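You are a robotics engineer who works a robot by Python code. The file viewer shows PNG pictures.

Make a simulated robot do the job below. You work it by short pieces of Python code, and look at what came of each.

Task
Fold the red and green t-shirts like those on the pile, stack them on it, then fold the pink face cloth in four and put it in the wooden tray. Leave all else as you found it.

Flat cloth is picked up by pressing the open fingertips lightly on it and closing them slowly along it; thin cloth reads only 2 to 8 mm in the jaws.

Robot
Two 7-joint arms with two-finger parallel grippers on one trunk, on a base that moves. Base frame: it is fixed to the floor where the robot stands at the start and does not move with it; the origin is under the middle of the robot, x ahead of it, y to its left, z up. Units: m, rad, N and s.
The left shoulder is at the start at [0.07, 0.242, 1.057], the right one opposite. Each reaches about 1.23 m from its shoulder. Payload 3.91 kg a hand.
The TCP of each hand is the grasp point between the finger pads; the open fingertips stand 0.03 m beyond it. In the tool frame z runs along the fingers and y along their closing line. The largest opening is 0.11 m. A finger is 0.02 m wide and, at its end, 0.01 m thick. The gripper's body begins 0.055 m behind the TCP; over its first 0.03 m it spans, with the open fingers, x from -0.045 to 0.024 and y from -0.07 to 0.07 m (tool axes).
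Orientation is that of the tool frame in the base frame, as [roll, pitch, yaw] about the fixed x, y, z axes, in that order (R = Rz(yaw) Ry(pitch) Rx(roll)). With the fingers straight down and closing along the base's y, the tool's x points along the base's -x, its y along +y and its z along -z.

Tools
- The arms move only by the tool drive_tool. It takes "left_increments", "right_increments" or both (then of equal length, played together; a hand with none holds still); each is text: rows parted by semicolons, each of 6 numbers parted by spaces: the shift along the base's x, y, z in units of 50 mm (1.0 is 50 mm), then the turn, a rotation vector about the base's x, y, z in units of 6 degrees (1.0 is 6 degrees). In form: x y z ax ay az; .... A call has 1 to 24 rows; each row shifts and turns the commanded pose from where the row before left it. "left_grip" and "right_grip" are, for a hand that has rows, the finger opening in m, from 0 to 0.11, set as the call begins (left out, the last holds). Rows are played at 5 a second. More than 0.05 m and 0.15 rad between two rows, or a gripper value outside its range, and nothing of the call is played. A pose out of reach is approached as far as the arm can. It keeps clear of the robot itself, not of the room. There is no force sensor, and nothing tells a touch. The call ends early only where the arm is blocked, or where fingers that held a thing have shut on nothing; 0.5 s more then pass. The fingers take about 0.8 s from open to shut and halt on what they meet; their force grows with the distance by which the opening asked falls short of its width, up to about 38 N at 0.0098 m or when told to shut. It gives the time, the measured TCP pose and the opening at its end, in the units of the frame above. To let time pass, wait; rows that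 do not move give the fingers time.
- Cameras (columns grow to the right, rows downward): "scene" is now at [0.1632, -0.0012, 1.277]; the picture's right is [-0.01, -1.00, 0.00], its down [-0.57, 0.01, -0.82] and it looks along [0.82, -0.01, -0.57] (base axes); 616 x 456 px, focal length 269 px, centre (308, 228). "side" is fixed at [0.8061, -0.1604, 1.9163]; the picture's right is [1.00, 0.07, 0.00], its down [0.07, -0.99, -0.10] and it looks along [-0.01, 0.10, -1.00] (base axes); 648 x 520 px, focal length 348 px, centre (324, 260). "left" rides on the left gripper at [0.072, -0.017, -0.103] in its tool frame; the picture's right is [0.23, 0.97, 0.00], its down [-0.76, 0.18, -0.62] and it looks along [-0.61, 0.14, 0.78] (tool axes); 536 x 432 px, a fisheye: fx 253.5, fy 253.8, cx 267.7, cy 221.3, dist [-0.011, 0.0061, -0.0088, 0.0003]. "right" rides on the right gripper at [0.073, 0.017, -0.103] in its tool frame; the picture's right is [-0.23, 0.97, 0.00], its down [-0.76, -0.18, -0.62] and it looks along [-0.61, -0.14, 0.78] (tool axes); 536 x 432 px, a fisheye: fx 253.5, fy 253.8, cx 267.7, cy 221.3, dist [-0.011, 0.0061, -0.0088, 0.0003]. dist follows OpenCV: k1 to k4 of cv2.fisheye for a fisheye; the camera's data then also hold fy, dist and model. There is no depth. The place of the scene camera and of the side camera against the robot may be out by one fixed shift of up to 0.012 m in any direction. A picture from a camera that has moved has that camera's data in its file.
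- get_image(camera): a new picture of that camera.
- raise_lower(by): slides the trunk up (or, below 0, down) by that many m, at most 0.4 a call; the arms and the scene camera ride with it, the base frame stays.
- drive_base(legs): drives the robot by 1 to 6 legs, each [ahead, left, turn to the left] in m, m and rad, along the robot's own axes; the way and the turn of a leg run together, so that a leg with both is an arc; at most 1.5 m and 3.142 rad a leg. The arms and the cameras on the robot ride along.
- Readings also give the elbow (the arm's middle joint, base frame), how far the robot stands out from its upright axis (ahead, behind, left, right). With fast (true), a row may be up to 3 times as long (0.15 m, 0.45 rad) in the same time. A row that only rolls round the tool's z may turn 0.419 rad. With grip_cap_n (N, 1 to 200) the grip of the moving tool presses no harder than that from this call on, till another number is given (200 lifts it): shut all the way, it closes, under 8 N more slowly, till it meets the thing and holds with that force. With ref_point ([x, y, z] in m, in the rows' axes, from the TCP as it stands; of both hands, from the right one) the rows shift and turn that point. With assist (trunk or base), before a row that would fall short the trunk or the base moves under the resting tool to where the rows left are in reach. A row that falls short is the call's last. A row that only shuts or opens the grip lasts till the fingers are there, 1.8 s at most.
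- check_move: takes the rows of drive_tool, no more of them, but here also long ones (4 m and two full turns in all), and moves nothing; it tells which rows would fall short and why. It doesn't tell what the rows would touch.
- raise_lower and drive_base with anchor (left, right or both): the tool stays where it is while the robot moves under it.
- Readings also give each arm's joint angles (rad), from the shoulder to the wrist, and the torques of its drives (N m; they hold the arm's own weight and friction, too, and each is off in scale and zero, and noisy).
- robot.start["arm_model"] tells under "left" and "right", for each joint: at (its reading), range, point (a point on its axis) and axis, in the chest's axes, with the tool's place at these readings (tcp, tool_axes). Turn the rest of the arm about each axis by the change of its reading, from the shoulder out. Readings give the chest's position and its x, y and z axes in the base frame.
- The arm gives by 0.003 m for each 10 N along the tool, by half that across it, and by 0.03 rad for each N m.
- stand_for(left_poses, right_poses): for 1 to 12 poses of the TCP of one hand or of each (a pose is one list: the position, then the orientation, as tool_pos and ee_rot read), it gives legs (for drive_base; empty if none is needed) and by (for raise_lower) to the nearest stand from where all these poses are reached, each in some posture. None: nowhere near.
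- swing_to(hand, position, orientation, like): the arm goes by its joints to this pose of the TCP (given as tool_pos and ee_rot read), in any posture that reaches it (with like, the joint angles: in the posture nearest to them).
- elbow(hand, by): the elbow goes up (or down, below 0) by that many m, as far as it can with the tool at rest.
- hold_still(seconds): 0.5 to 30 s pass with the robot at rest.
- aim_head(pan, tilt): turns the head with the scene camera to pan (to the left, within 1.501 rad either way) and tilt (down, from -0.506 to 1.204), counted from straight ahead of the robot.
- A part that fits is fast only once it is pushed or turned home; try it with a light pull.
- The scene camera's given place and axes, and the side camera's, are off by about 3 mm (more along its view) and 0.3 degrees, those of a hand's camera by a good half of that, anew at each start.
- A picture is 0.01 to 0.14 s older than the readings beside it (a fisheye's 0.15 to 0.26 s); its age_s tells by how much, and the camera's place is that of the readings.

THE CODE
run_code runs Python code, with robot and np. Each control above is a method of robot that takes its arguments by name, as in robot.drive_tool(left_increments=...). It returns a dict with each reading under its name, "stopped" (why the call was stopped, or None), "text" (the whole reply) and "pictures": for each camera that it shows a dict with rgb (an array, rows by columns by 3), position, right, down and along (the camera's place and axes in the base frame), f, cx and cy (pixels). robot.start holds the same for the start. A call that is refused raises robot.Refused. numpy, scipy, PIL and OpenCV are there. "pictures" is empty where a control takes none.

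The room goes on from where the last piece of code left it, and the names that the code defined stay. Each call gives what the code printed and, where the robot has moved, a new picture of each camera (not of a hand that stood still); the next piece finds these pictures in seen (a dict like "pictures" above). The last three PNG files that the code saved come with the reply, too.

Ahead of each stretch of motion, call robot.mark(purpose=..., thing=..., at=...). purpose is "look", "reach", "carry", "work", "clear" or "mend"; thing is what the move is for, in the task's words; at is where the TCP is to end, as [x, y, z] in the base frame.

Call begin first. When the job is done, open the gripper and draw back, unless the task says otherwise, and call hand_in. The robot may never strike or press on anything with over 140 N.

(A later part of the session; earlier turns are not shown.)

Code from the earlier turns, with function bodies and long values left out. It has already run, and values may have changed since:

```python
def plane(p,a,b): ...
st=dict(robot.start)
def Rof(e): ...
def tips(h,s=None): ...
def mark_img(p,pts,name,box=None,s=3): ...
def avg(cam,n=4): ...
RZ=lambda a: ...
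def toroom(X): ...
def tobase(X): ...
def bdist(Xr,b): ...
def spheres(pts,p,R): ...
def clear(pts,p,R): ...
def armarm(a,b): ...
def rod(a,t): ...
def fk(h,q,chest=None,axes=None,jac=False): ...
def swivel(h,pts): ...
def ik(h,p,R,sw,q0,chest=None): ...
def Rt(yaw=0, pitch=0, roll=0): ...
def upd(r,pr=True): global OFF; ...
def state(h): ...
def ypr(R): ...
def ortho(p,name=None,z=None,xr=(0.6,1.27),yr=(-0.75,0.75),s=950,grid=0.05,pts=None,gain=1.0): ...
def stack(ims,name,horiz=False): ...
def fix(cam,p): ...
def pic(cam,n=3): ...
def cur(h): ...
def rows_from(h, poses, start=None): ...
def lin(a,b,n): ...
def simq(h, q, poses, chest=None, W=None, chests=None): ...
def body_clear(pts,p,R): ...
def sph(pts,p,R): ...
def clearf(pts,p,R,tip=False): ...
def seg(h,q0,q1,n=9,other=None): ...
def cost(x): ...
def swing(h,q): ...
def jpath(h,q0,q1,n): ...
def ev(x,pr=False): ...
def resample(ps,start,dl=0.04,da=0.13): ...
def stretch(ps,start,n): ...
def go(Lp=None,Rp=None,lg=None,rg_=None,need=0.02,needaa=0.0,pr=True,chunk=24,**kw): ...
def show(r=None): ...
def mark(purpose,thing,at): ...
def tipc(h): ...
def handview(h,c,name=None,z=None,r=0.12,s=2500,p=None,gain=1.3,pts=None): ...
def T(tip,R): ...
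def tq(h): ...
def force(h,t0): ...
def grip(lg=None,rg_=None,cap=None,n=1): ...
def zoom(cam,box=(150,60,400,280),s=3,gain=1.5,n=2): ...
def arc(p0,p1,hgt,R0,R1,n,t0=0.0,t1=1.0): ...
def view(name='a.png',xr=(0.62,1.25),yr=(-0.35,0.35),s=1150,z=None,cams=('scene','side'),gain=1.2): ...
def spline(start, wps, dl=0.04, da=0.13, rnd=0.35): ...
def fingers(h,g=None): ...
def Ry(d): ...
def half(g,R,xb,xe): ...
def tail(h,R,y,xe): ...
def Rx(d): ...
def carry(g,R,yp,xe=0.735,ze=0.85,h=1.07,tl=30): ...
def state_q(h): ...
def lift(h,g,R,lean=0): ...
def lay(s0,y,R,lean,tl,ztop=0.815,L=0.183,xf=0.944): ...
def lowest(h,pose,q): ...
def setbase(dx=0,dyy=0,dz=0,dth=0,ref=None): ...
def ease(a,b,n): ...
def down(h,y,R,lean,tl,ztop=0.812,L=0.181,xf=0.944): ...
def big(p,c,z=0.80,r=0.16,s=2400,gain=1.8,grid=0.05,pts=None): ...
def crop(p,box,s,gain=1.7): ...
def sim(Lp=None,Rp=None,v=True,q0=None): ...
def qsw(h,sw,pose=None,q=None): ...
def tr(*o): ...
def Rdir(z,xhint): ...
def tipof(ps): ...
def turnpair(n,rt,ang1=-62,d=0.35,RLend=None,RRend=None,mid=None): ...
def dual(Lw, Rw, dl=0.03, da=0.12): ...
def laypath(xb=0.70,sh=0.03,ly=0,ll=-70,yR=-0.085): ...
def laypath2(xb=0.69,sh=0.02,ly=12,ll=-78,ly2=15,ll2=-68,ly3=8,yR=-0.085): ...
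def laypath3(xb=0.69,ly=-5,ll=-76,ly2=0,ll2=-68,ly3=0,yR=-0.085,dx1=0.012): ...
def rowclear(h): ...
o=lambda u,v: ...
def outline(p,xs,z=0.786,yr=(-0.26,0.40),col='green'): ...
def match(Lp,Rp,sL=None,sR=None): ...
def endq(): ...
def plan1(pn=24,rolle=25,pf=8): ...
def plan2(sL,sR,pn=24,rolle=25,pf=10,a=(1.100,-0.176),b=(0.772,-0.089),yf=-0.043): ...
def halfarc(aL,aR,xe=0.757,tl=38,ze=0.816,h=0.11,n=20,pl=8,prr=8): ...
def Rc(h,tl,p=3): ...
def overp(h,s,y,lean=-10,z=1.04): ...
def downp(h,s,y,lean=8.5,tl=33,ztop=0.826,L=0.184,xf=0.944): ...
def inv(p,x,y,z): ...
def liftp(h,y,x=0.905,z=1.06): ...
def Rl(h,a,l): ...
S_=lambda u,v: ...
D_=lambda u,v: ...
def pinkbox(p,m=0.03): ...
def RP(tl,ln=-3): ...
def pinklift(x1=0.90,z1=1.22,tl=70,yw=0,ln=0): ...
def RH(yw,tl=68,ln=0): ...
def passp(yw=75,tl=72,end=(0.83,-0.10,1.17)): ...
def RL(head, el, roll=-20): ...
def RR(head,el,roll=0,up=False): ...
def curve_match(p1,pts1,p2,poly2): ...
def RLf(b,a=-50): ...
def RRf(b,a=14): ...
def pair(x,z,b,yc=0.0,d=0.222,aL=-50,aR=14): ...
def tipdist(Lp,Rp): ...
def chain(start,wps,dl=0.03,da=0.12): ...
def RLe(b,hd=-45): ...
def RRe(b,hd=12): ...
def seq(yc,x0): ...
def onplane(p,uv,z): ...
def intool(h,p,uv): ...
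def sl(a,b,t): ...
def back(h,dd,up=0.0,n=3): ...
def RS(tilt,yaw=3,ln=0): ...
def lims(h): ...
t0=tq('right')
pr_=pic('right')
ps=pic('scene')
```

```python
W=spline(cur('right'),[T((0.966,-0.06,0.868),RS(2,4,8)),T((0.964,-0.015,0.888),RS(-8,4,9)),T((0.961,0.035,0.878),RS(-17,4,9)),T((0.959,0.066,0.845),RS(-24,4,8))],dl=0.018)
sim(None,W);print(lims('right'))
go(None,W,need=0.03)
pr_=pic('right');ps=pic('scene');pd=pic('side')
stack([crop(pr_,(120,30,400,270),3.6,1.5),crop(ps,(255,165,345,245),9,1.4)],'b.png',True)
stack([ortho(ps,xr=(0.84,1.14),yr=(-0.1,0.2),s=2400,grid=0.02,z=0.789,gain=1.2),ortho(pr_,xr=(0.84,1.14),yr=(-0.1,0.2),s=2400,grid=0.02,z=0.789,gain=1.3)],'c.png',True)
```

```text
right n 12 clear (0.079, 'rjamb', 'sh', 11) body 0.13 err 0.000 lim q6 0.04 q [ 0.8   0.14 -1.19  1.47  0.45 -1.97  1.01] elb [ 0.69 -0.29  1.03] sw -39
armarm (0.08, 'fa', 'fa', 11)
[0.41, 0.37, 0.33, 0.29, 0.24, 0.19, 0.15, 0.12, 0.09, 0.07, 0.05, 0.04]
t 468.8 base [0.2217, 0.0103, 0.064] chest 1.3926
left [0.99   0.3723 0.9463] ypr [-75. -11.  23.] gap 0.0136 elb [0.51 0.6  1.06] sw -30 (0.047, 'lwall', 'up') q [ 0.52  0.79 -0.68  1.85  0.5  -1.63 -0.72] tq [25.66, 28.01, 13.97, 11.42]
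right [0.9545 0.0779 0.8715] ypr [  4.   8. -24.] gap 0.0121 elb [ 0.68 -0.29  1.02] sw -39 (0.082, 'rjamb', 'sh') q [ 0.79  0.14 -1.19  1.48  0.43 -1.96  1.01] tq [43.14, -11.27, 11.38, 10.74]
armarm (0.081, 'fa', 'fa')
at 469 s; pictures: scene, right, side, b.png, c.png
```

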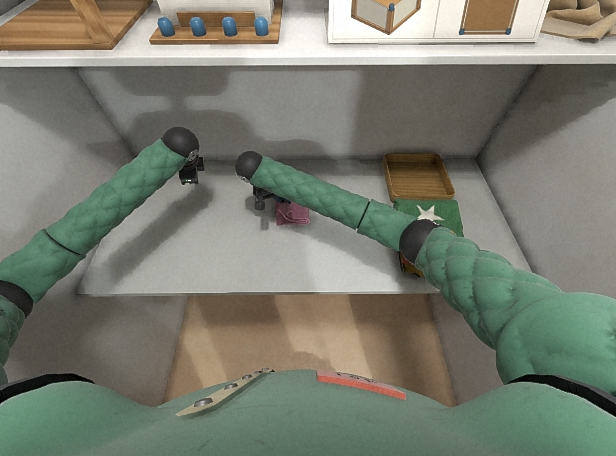

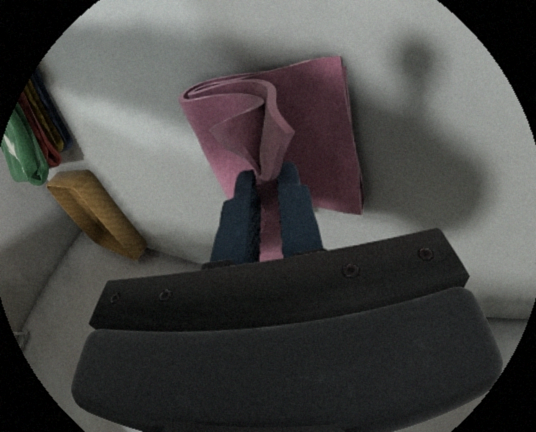

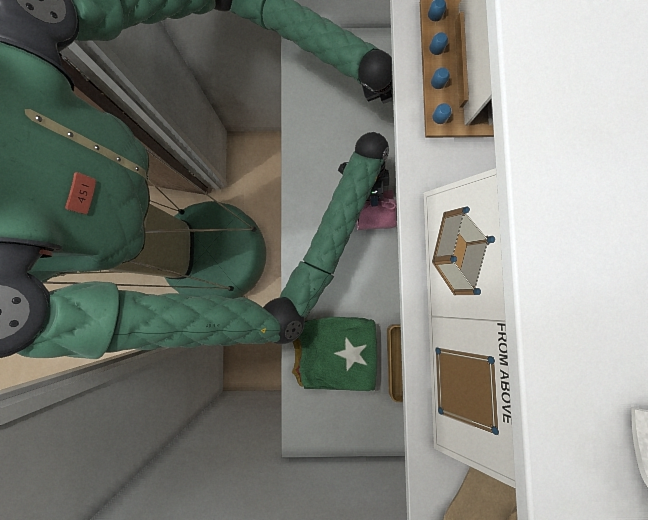

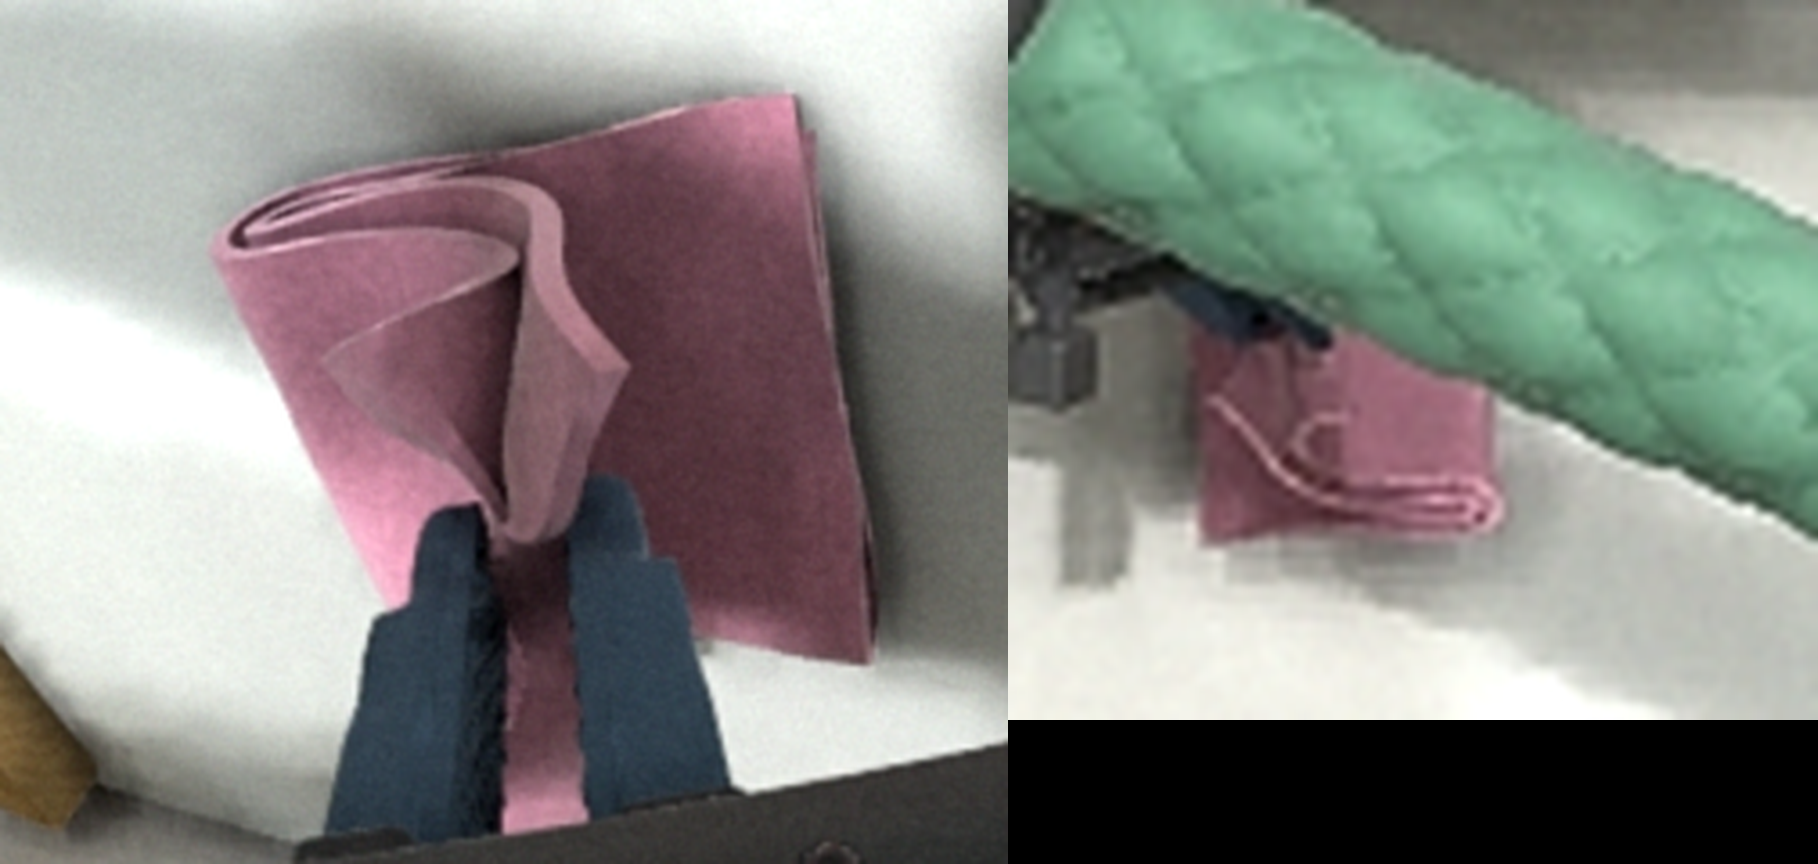

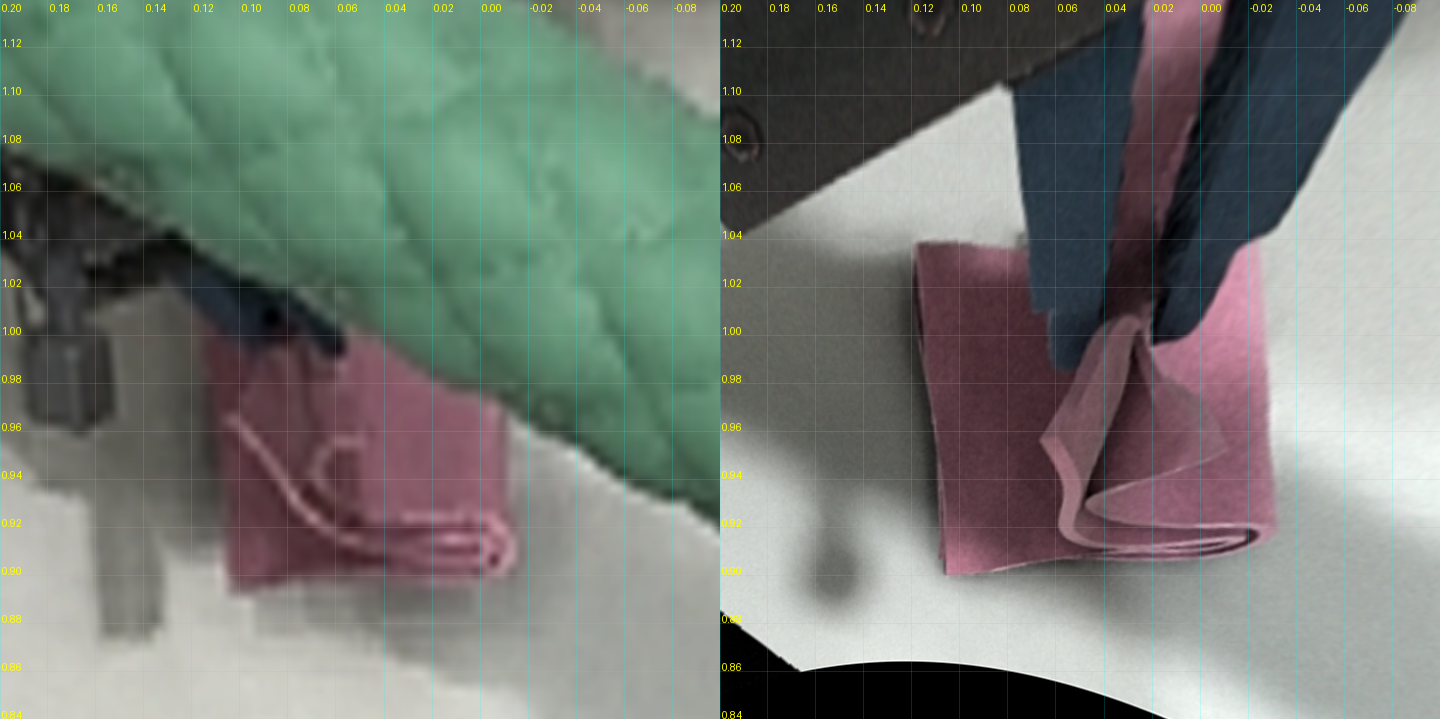

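```python
W=spline(cur('right'),[T((0.958,0.079,0.825),RS(-24,4,8)),T((0.957,0.087,0.804),RS(-24,4,7))],dl=0.013)
sim(None,W);print(lims('right'))
go(None,W,need=0.02)
pr_=pic('right');ps=pic('scene');pd=pic('side')
stack([crop(pr_,(100,30,380,270),3.6,1.5),crop(ps,(255,165,345,245),9,1.4)],'b.png',True)
stack([ortho(pd,xr=(0.84,1.14),yr=(-0.1,0.2),s=2400,grid=0.02,z=0.795,gain=1.2),ortho(pr_,xr=(0.84,1.14),yr=(-0.1,0.2),s=2400,grid=0.02,z=0.795,gain=1.3)],'c.png',True)
```

```text
right n 4 clear (0.069, 'table', 'hand', 3) body 0.11 err 0.000 lim q6 0.05 q [ 0.77  0.1  -1.21  1.38  0.42 -1.92  1.01] elb [ 0.68 -0.26  1.02] sw -40
armarm (0.073, 'hand', 'fa', 3)
[0.05, 0.07, 0.08, 0.09]
t 470.2 base [0.2217, 0.0103, 0.064] chest 1.3919
left [0.99   0.3722 0.9463] ypr [-75. -11.  23.] gap 0.0136 elb [0.51 0.6  1.06] sw -30 (0.047, 'lwall', 'up') q [ 0.52  0.79 -0.68  1.85  0.5  -1.63 -0.72] tq [25.58, 28.26, 14.35, 11.22]
right [0.9526 0.099  0.8305] ypr [  4.   7. -24.] gap 0.0121 elb [ 0.68 -0.27  1.02] sw -39 (0.068, 'table', 'hand') q [ 0.78  0.1  -1.22  1.39  0.43 -1.91  1.02] tq [43.01, -10.7, 10.15, 11.09]
armarm (0.072, 'hand', 'fa')
at 470 s; pictures: scene, right, side, b.png, c.png
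```

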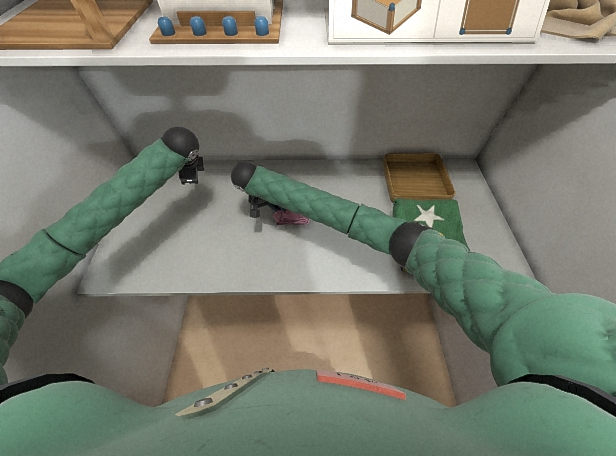

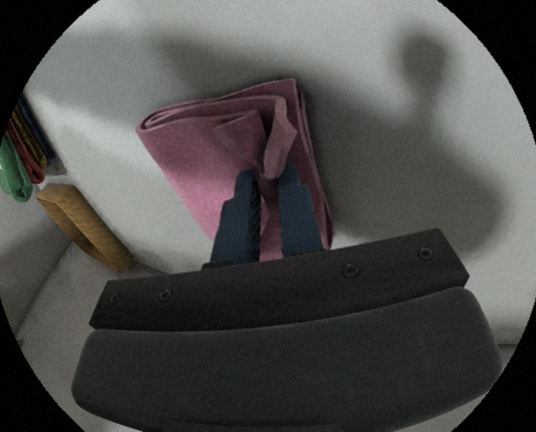

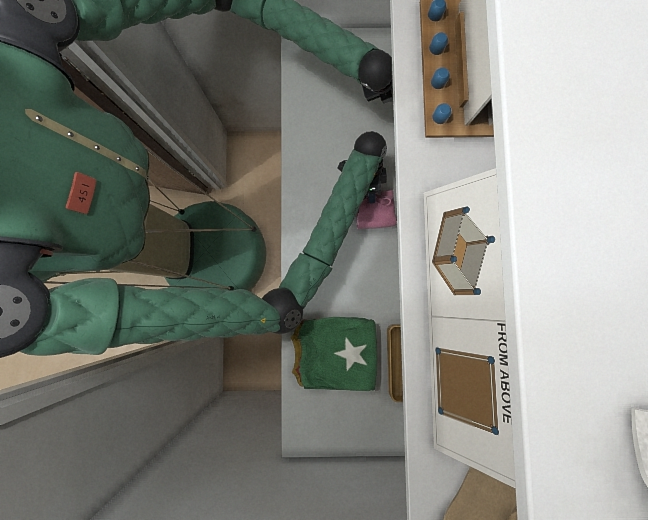

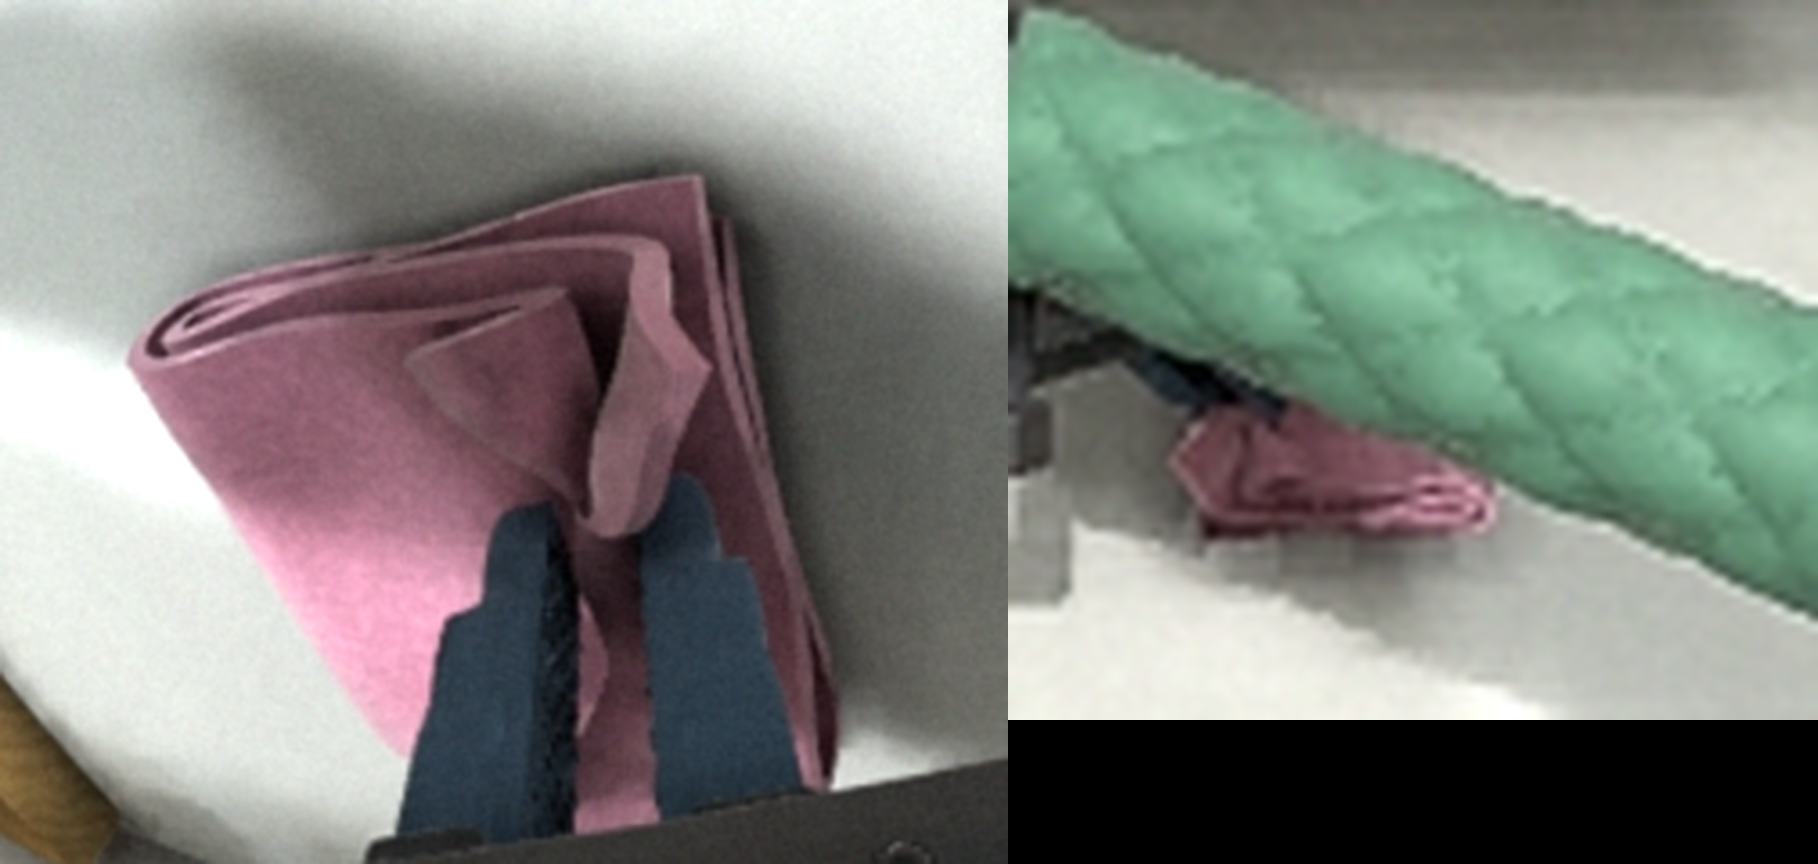

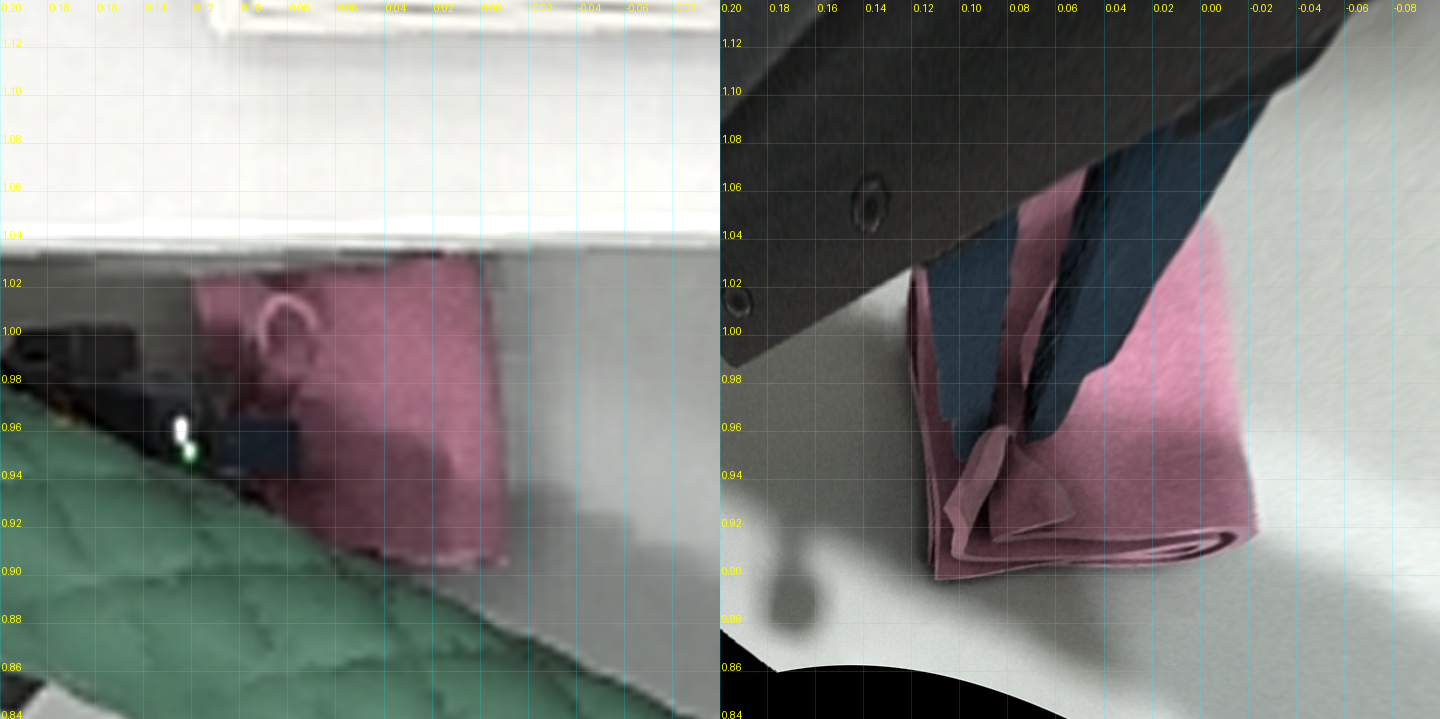

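```python
mark('clear','pink face cloth',T((0.957,0.135,0.82),RS(-16,4,7))[0])
go(None,lin(cur('right'),T((0.957,0.089,0.8065),RS(-22,4,7)),3),rg_=0.03,grip_cap_n=30,pr=False)
pr0=pic('right',1)
W=spline(cur('right'),[T((0.957,0.115,0.807),RS(-18,4,7)),T((0.957,0.14,0.809),RS(-14,4,7)),T((0.957,0.147,0.835),RS(-10,4,9))],dl=0.013)
sim(None,W)
go(None,W,need=0.02)
pr_=pic('right');ps=pic('scene');pd=pic('side')
stack([crop(pr0,(100,30,380,270),3.2,1.5),crop(pr_,(40,30,320,270),3.2,1.5)],'b.png',True)
stack([ortho(pd,xr=(0.84,1.14),yr=(-0.1,0.2),s=2400,grid=0.02,z=0.795,gain=1.2),ortho(pr_,xr=(0.84,1.14),yr=(-0.1,0.2),s=2400,grid=0.02,z=0.795,gain=1.3)],'c.png',True)
```

```text
right n 6 clear (0.077, 'table', 'hand', 0) body 0.10 err 0.000 lim q6 0.13 q [ 0.76  0.08 -1.13  1.45  0.49 -1.79  1.02] elb [ 0.67 -0.25  1.01] sw -45
armarm (0.051, 'fa', 'fa', 5)
t 472.9 base [0.2217, 0.0103, 0.064] chest 1.3919
left [0.9896 0.3719 0.9467] ypr [-75. -11.  23.] gap 0.0136 elb [0.51 0.6  1.06] sw -30 (0.048, 'lwall', 'up') q [ 0.52  0.79 -0.68  1.85  0.5  -1.63 -0.72] tq [25.65, 28.23, 14.66, 10.47]
right [0.9517 0.1514 0.8645] ypr [  4.   9. -10.] gap 0.0301 elb [ 0.67 -0.26  1.01] sw -45 (0.081, 'rjamb', 'sh') q [ 0.75  0.08 -1.13  1.46  0.47 -1.78  1.01] tq [42.55, -12.69, 10.32, 11.54]
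armarm (0.053, 'fa', 'fa')
at 473 s; pictures: scene, right, side, b.png, c.png
```

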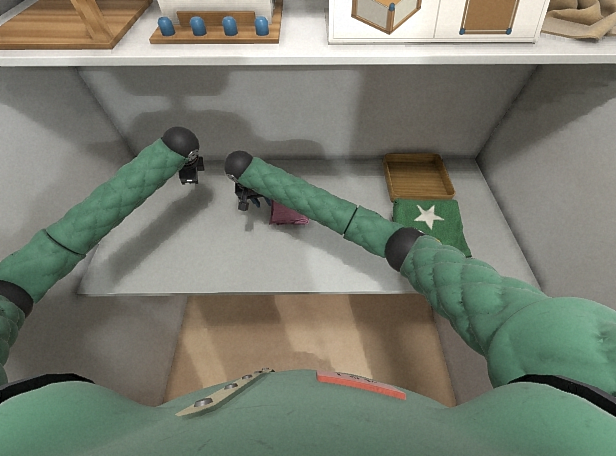

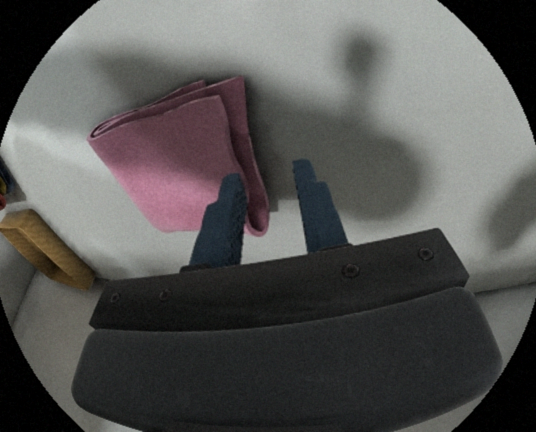

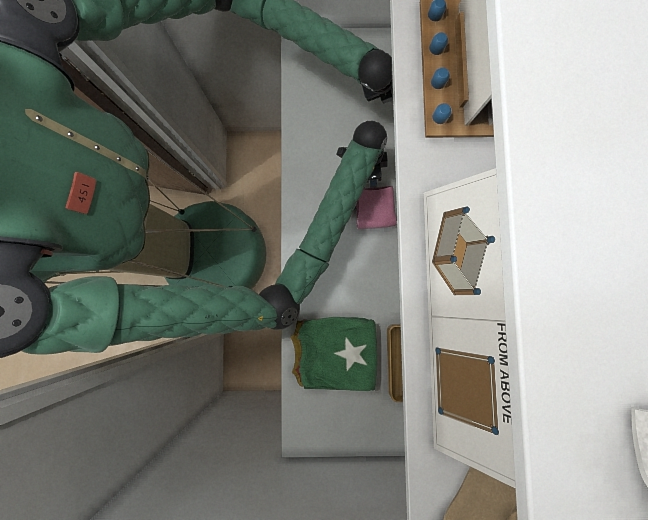

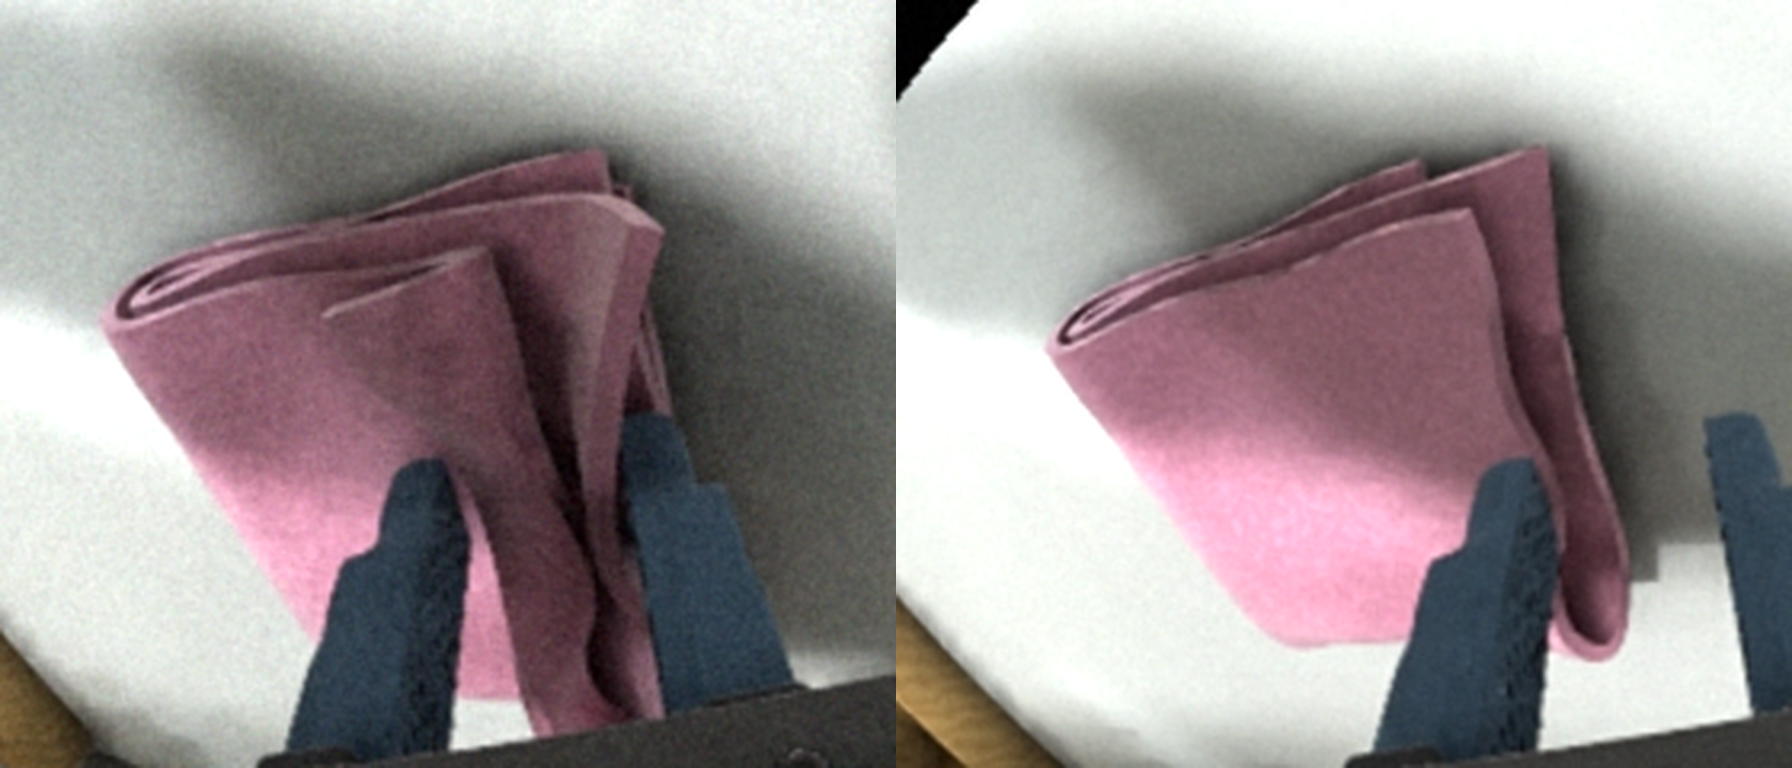

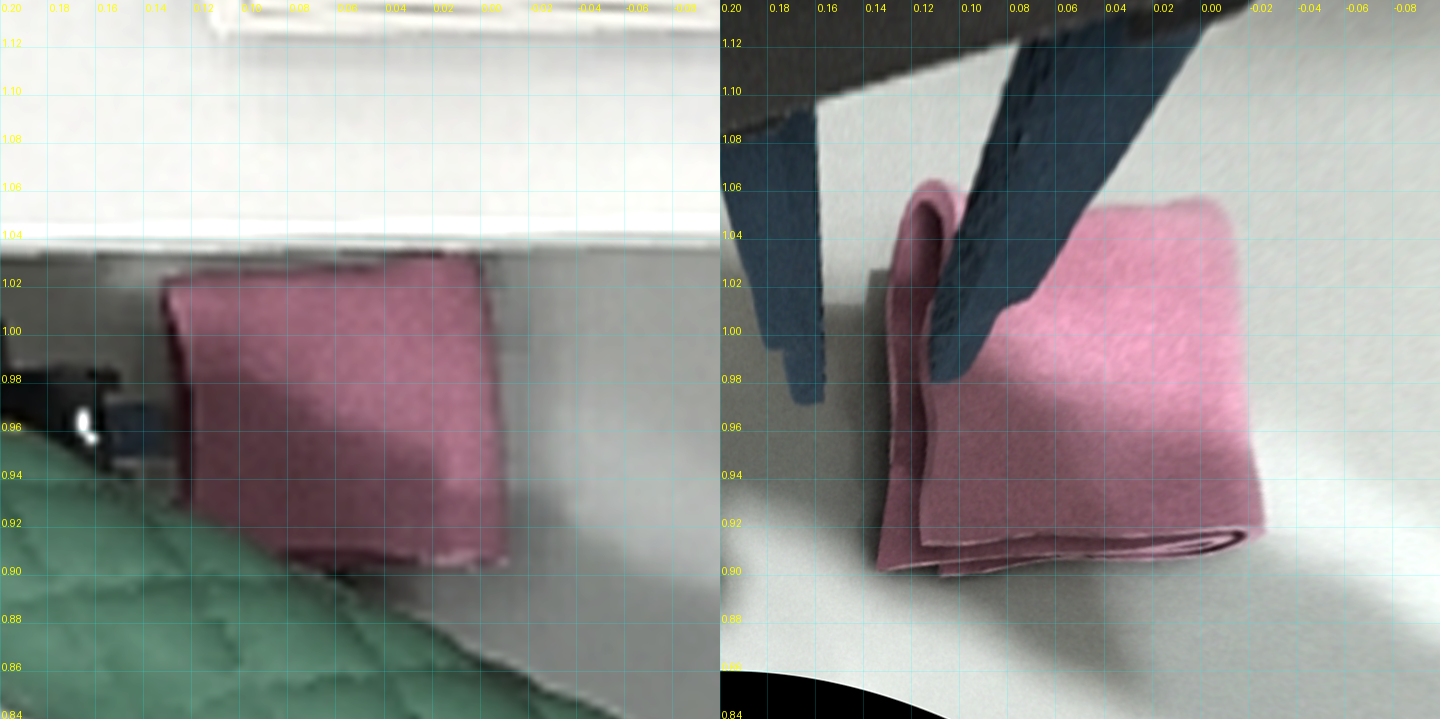

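```python
mark('reach','pink face cloth',T((0.967,0.012,0.79),RS(14,5,1))[0])
W=spline(cur('right'),[T((0.96,0.10,0.85),RS(-2,4,8)),T((0.966,0.02,0.85),RS(12,5,4)),T((0.967,0.012,0.825),RS(14,5,1))],dl=0.03)
sim(None,W)
go(None,W,rg_=0.046,need=0.02)
pr_=pic('right');ps=pic('scene');pd=pic('side');pl=pic('left')
stack([crop(pr_,(170,30,450,270),3.2,1.5),crop(ps,(255,165,345,245),9,1.4)],'b.png',True)
stack([ortho(ps,xr=(0.84,1.14),yr=(-0.1,0.2),s=2400,grid=0.02,z=0.795,gain=1.2),ortho(pr_,xr=(0.84,1.14),yr=(-0.1,0.2),s=2400,grid=0.02,z=0.795,gain=1.3)],'c.png',True)
```

```text
right n 6 clear (0.07, 'pile', 'fa', 5) body 0.11 err 0.000 lim q6 0.25 q [ 0.61  0.32 -0.86  1.58  0.84 -1.58  0.76] elb [ 0.61 -0.39  0.98] sw -47
armarm (0.084, 'fa', 'fa', 0)
t 474.5 base [0.2217, 0.0103, 0.064] chest 1.3924
left [0.9901 0.3724 0.9462] ypr [-75. -11.  23.] gap 0.0136 elb [0.51 0.6  1.06] sw -30 (0.048, 'lwall', 'up') q [ 0.52  0.79 -0.67  1.84  0.5  -1.62 -0.72] tq [25.38, 29.0, 14.68, 11.36]
right [0.9678 0.0053 0.8541] ypr [ 5.  1. 14.] gap 0.0462 elb [ 0.61 -0.4   0.98] sw -46 (0.072, 'pile', 'fa') q [ 0.62  0.33 -0.88  1.58  0.84 -1.57  0.77] tq [40.84, -2.35, 9.27, 12.15]
armarm (0.243, 'hand', 'hand')
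at 474 s; pictures: scene, right, side, b.png, c.png
```

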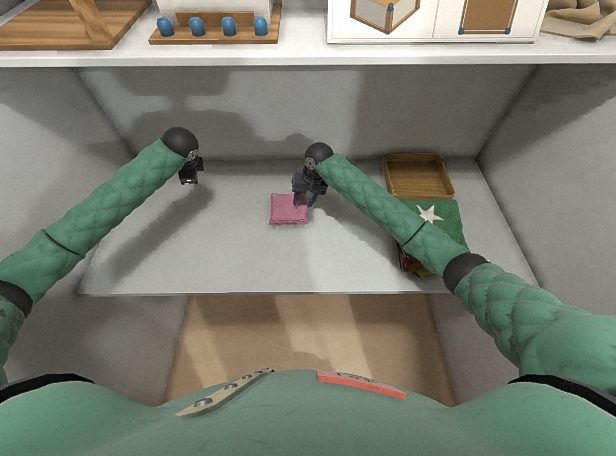

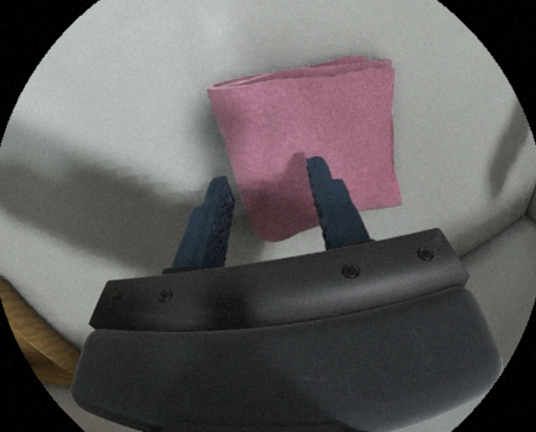

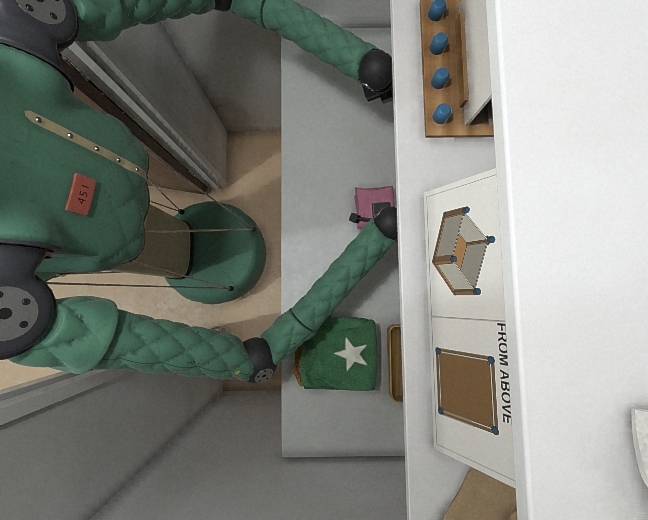

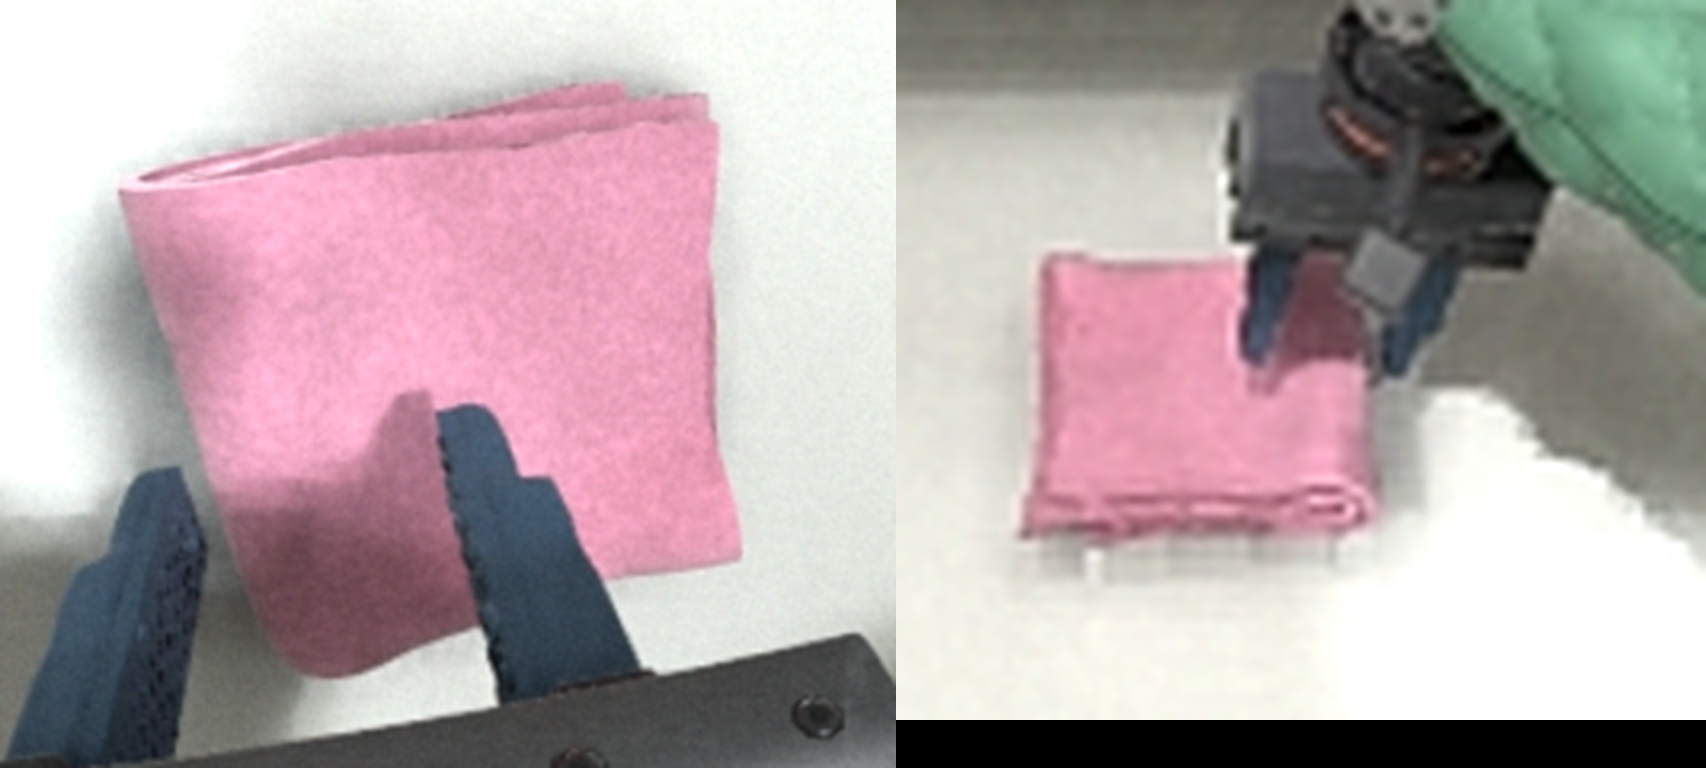

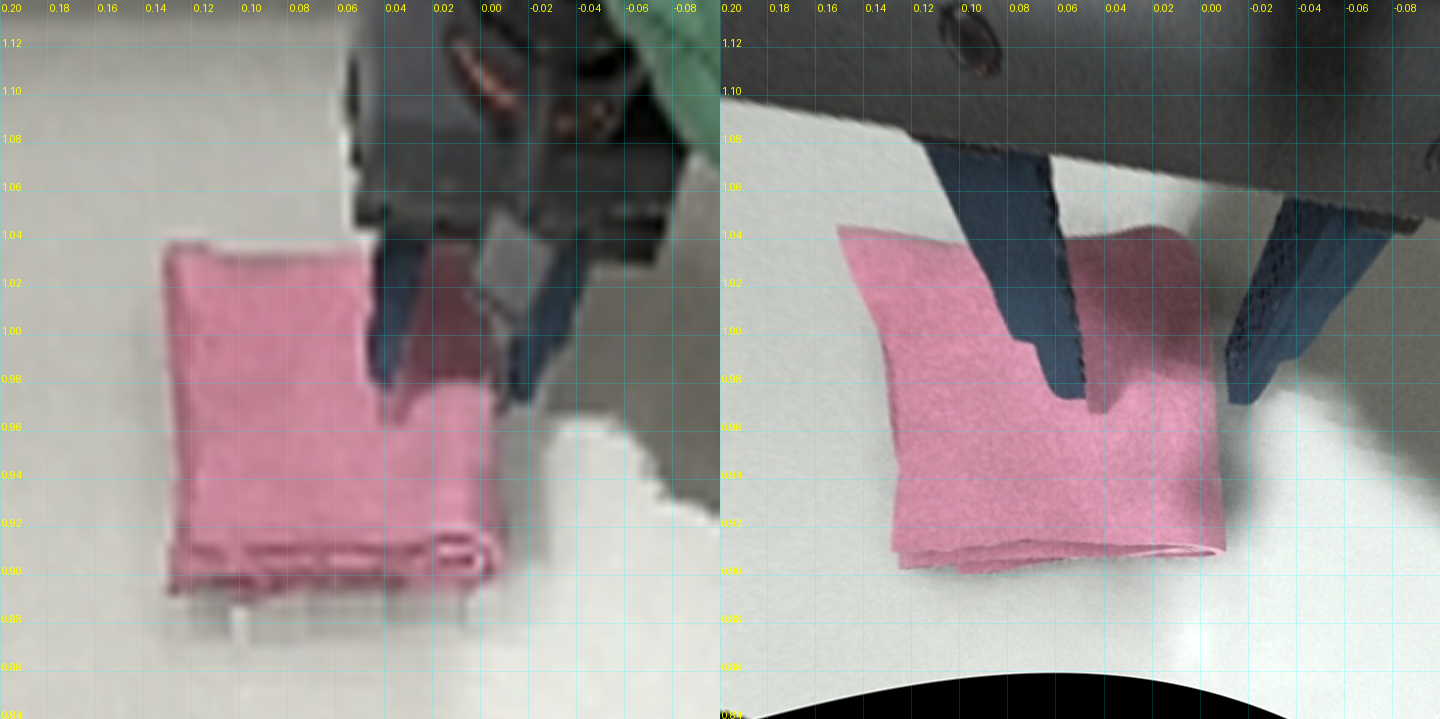

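```python
t0=tq('right')
go(None,lin(cur('right'),T((0.967,0.0115,0.788),RS(14,5,1)),4),pr=False)
print(tipc('right').round(4),force('right',t0),fingers('right'))
go(None,lin(cur('right'),T((0.967,0.012,0.7875),RS(18,5,1)),4),rg_=0.027,grip_cap_n=7,pr=False)
print(tipc('right').round(4),force('right',t0),fingers('right'),st['right_finger_gap'])
pr_=pic('right');ps=pic('scene')
stack([crop(pr_,(170,30,450,270),3.2,1.5),crop(ps,(255,165,345,245),9,1.4)],'b.png',True)
```

```text
[0.967  0.0109 0.7891] [3.  2.1 0.6] [array([0.9644101 , 0.0380273 , 0.79607274]), array([ 0.96956717, -0.01618686,  0.78219218])]
[0.9667 0.0117 0.7884] [ 0.3 -1.   5.7] [array([0.96491168, 0.03136235, 0.79479656]), array([ 0.96850293, -0.00793787,  0.78195733])] 0.0315
at 477 s; pictures: scene, right, side, b.png
```

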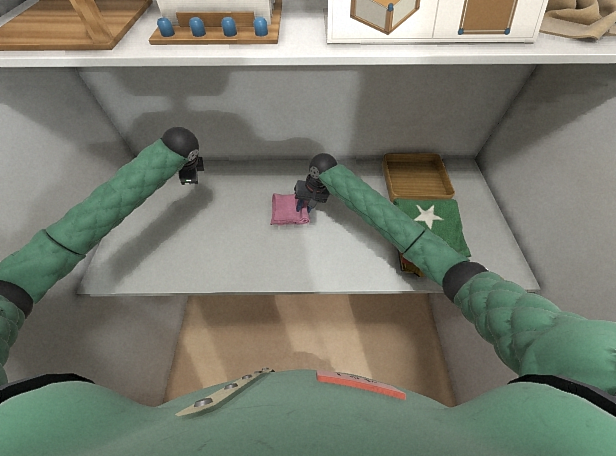

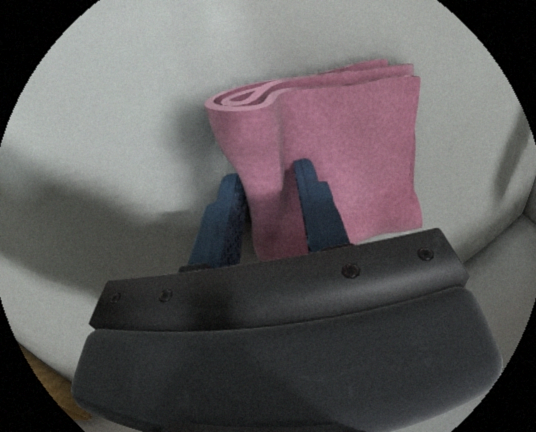

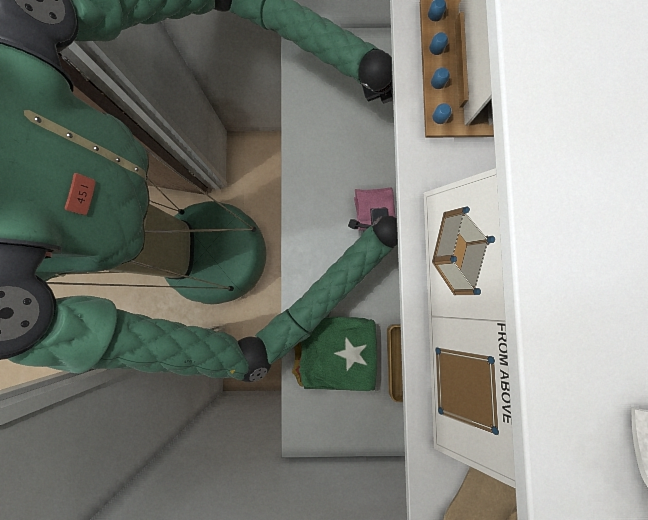

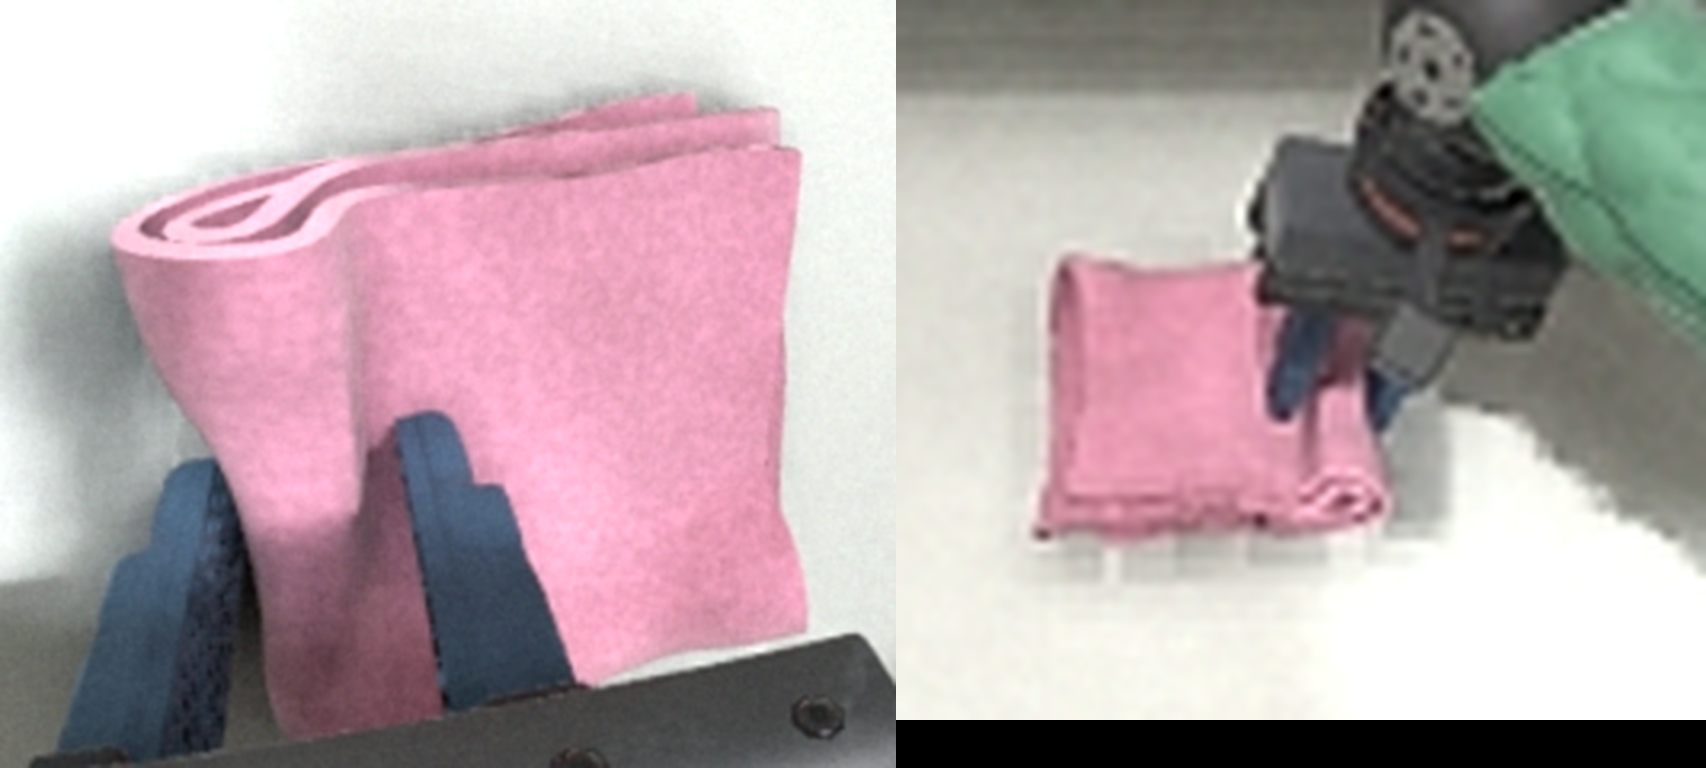

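```python
go(None,lin(cur('right'),T((0.967,0.012,0.7895),RS(21,5,1)),4),rg_=0.0,grip_cap_n=15,pr=False)
print(tipc('right').round(4),force('right',t0),st['right_finger_gap'])
grip(None,0.0,cap=30)
mark('carry','pink face cloth',T((1.108,-0.48,0.81),RS(25,0,8))[0])
go(None,spline(cur('right'),[T((0.967,0.014,0.81),RS(25,5,3)),T((0.967,0.024,0.845),RS(30,5,6))],dl=0.016),pr=False)
print(tipc('right').round(4),st['right_finger_gap'])
pr_=pic('right');ps=pic('scene')
stack([crop(pr_,(170,30,450,270),3.2,1.5),crop(ps,(255,165,345,245),9,1.4)],'b.png',True)
ortho(ps,'c.png',xr=(0.9,1.27),yr=(-0.62,-0.24),s=2400,grid=0.02,z=0.79,gain=1.5)
```

```text
[0.9666 0.0123 0.7902] [ 2.5 -0.3  7.1] 0.0158
t 479.0 gaps 0.0136 0.0128 None
[0.9673 0.0238 0.8416] 0.0103
at 480 s; pictures: scene, right, side, b.png, c.png
```

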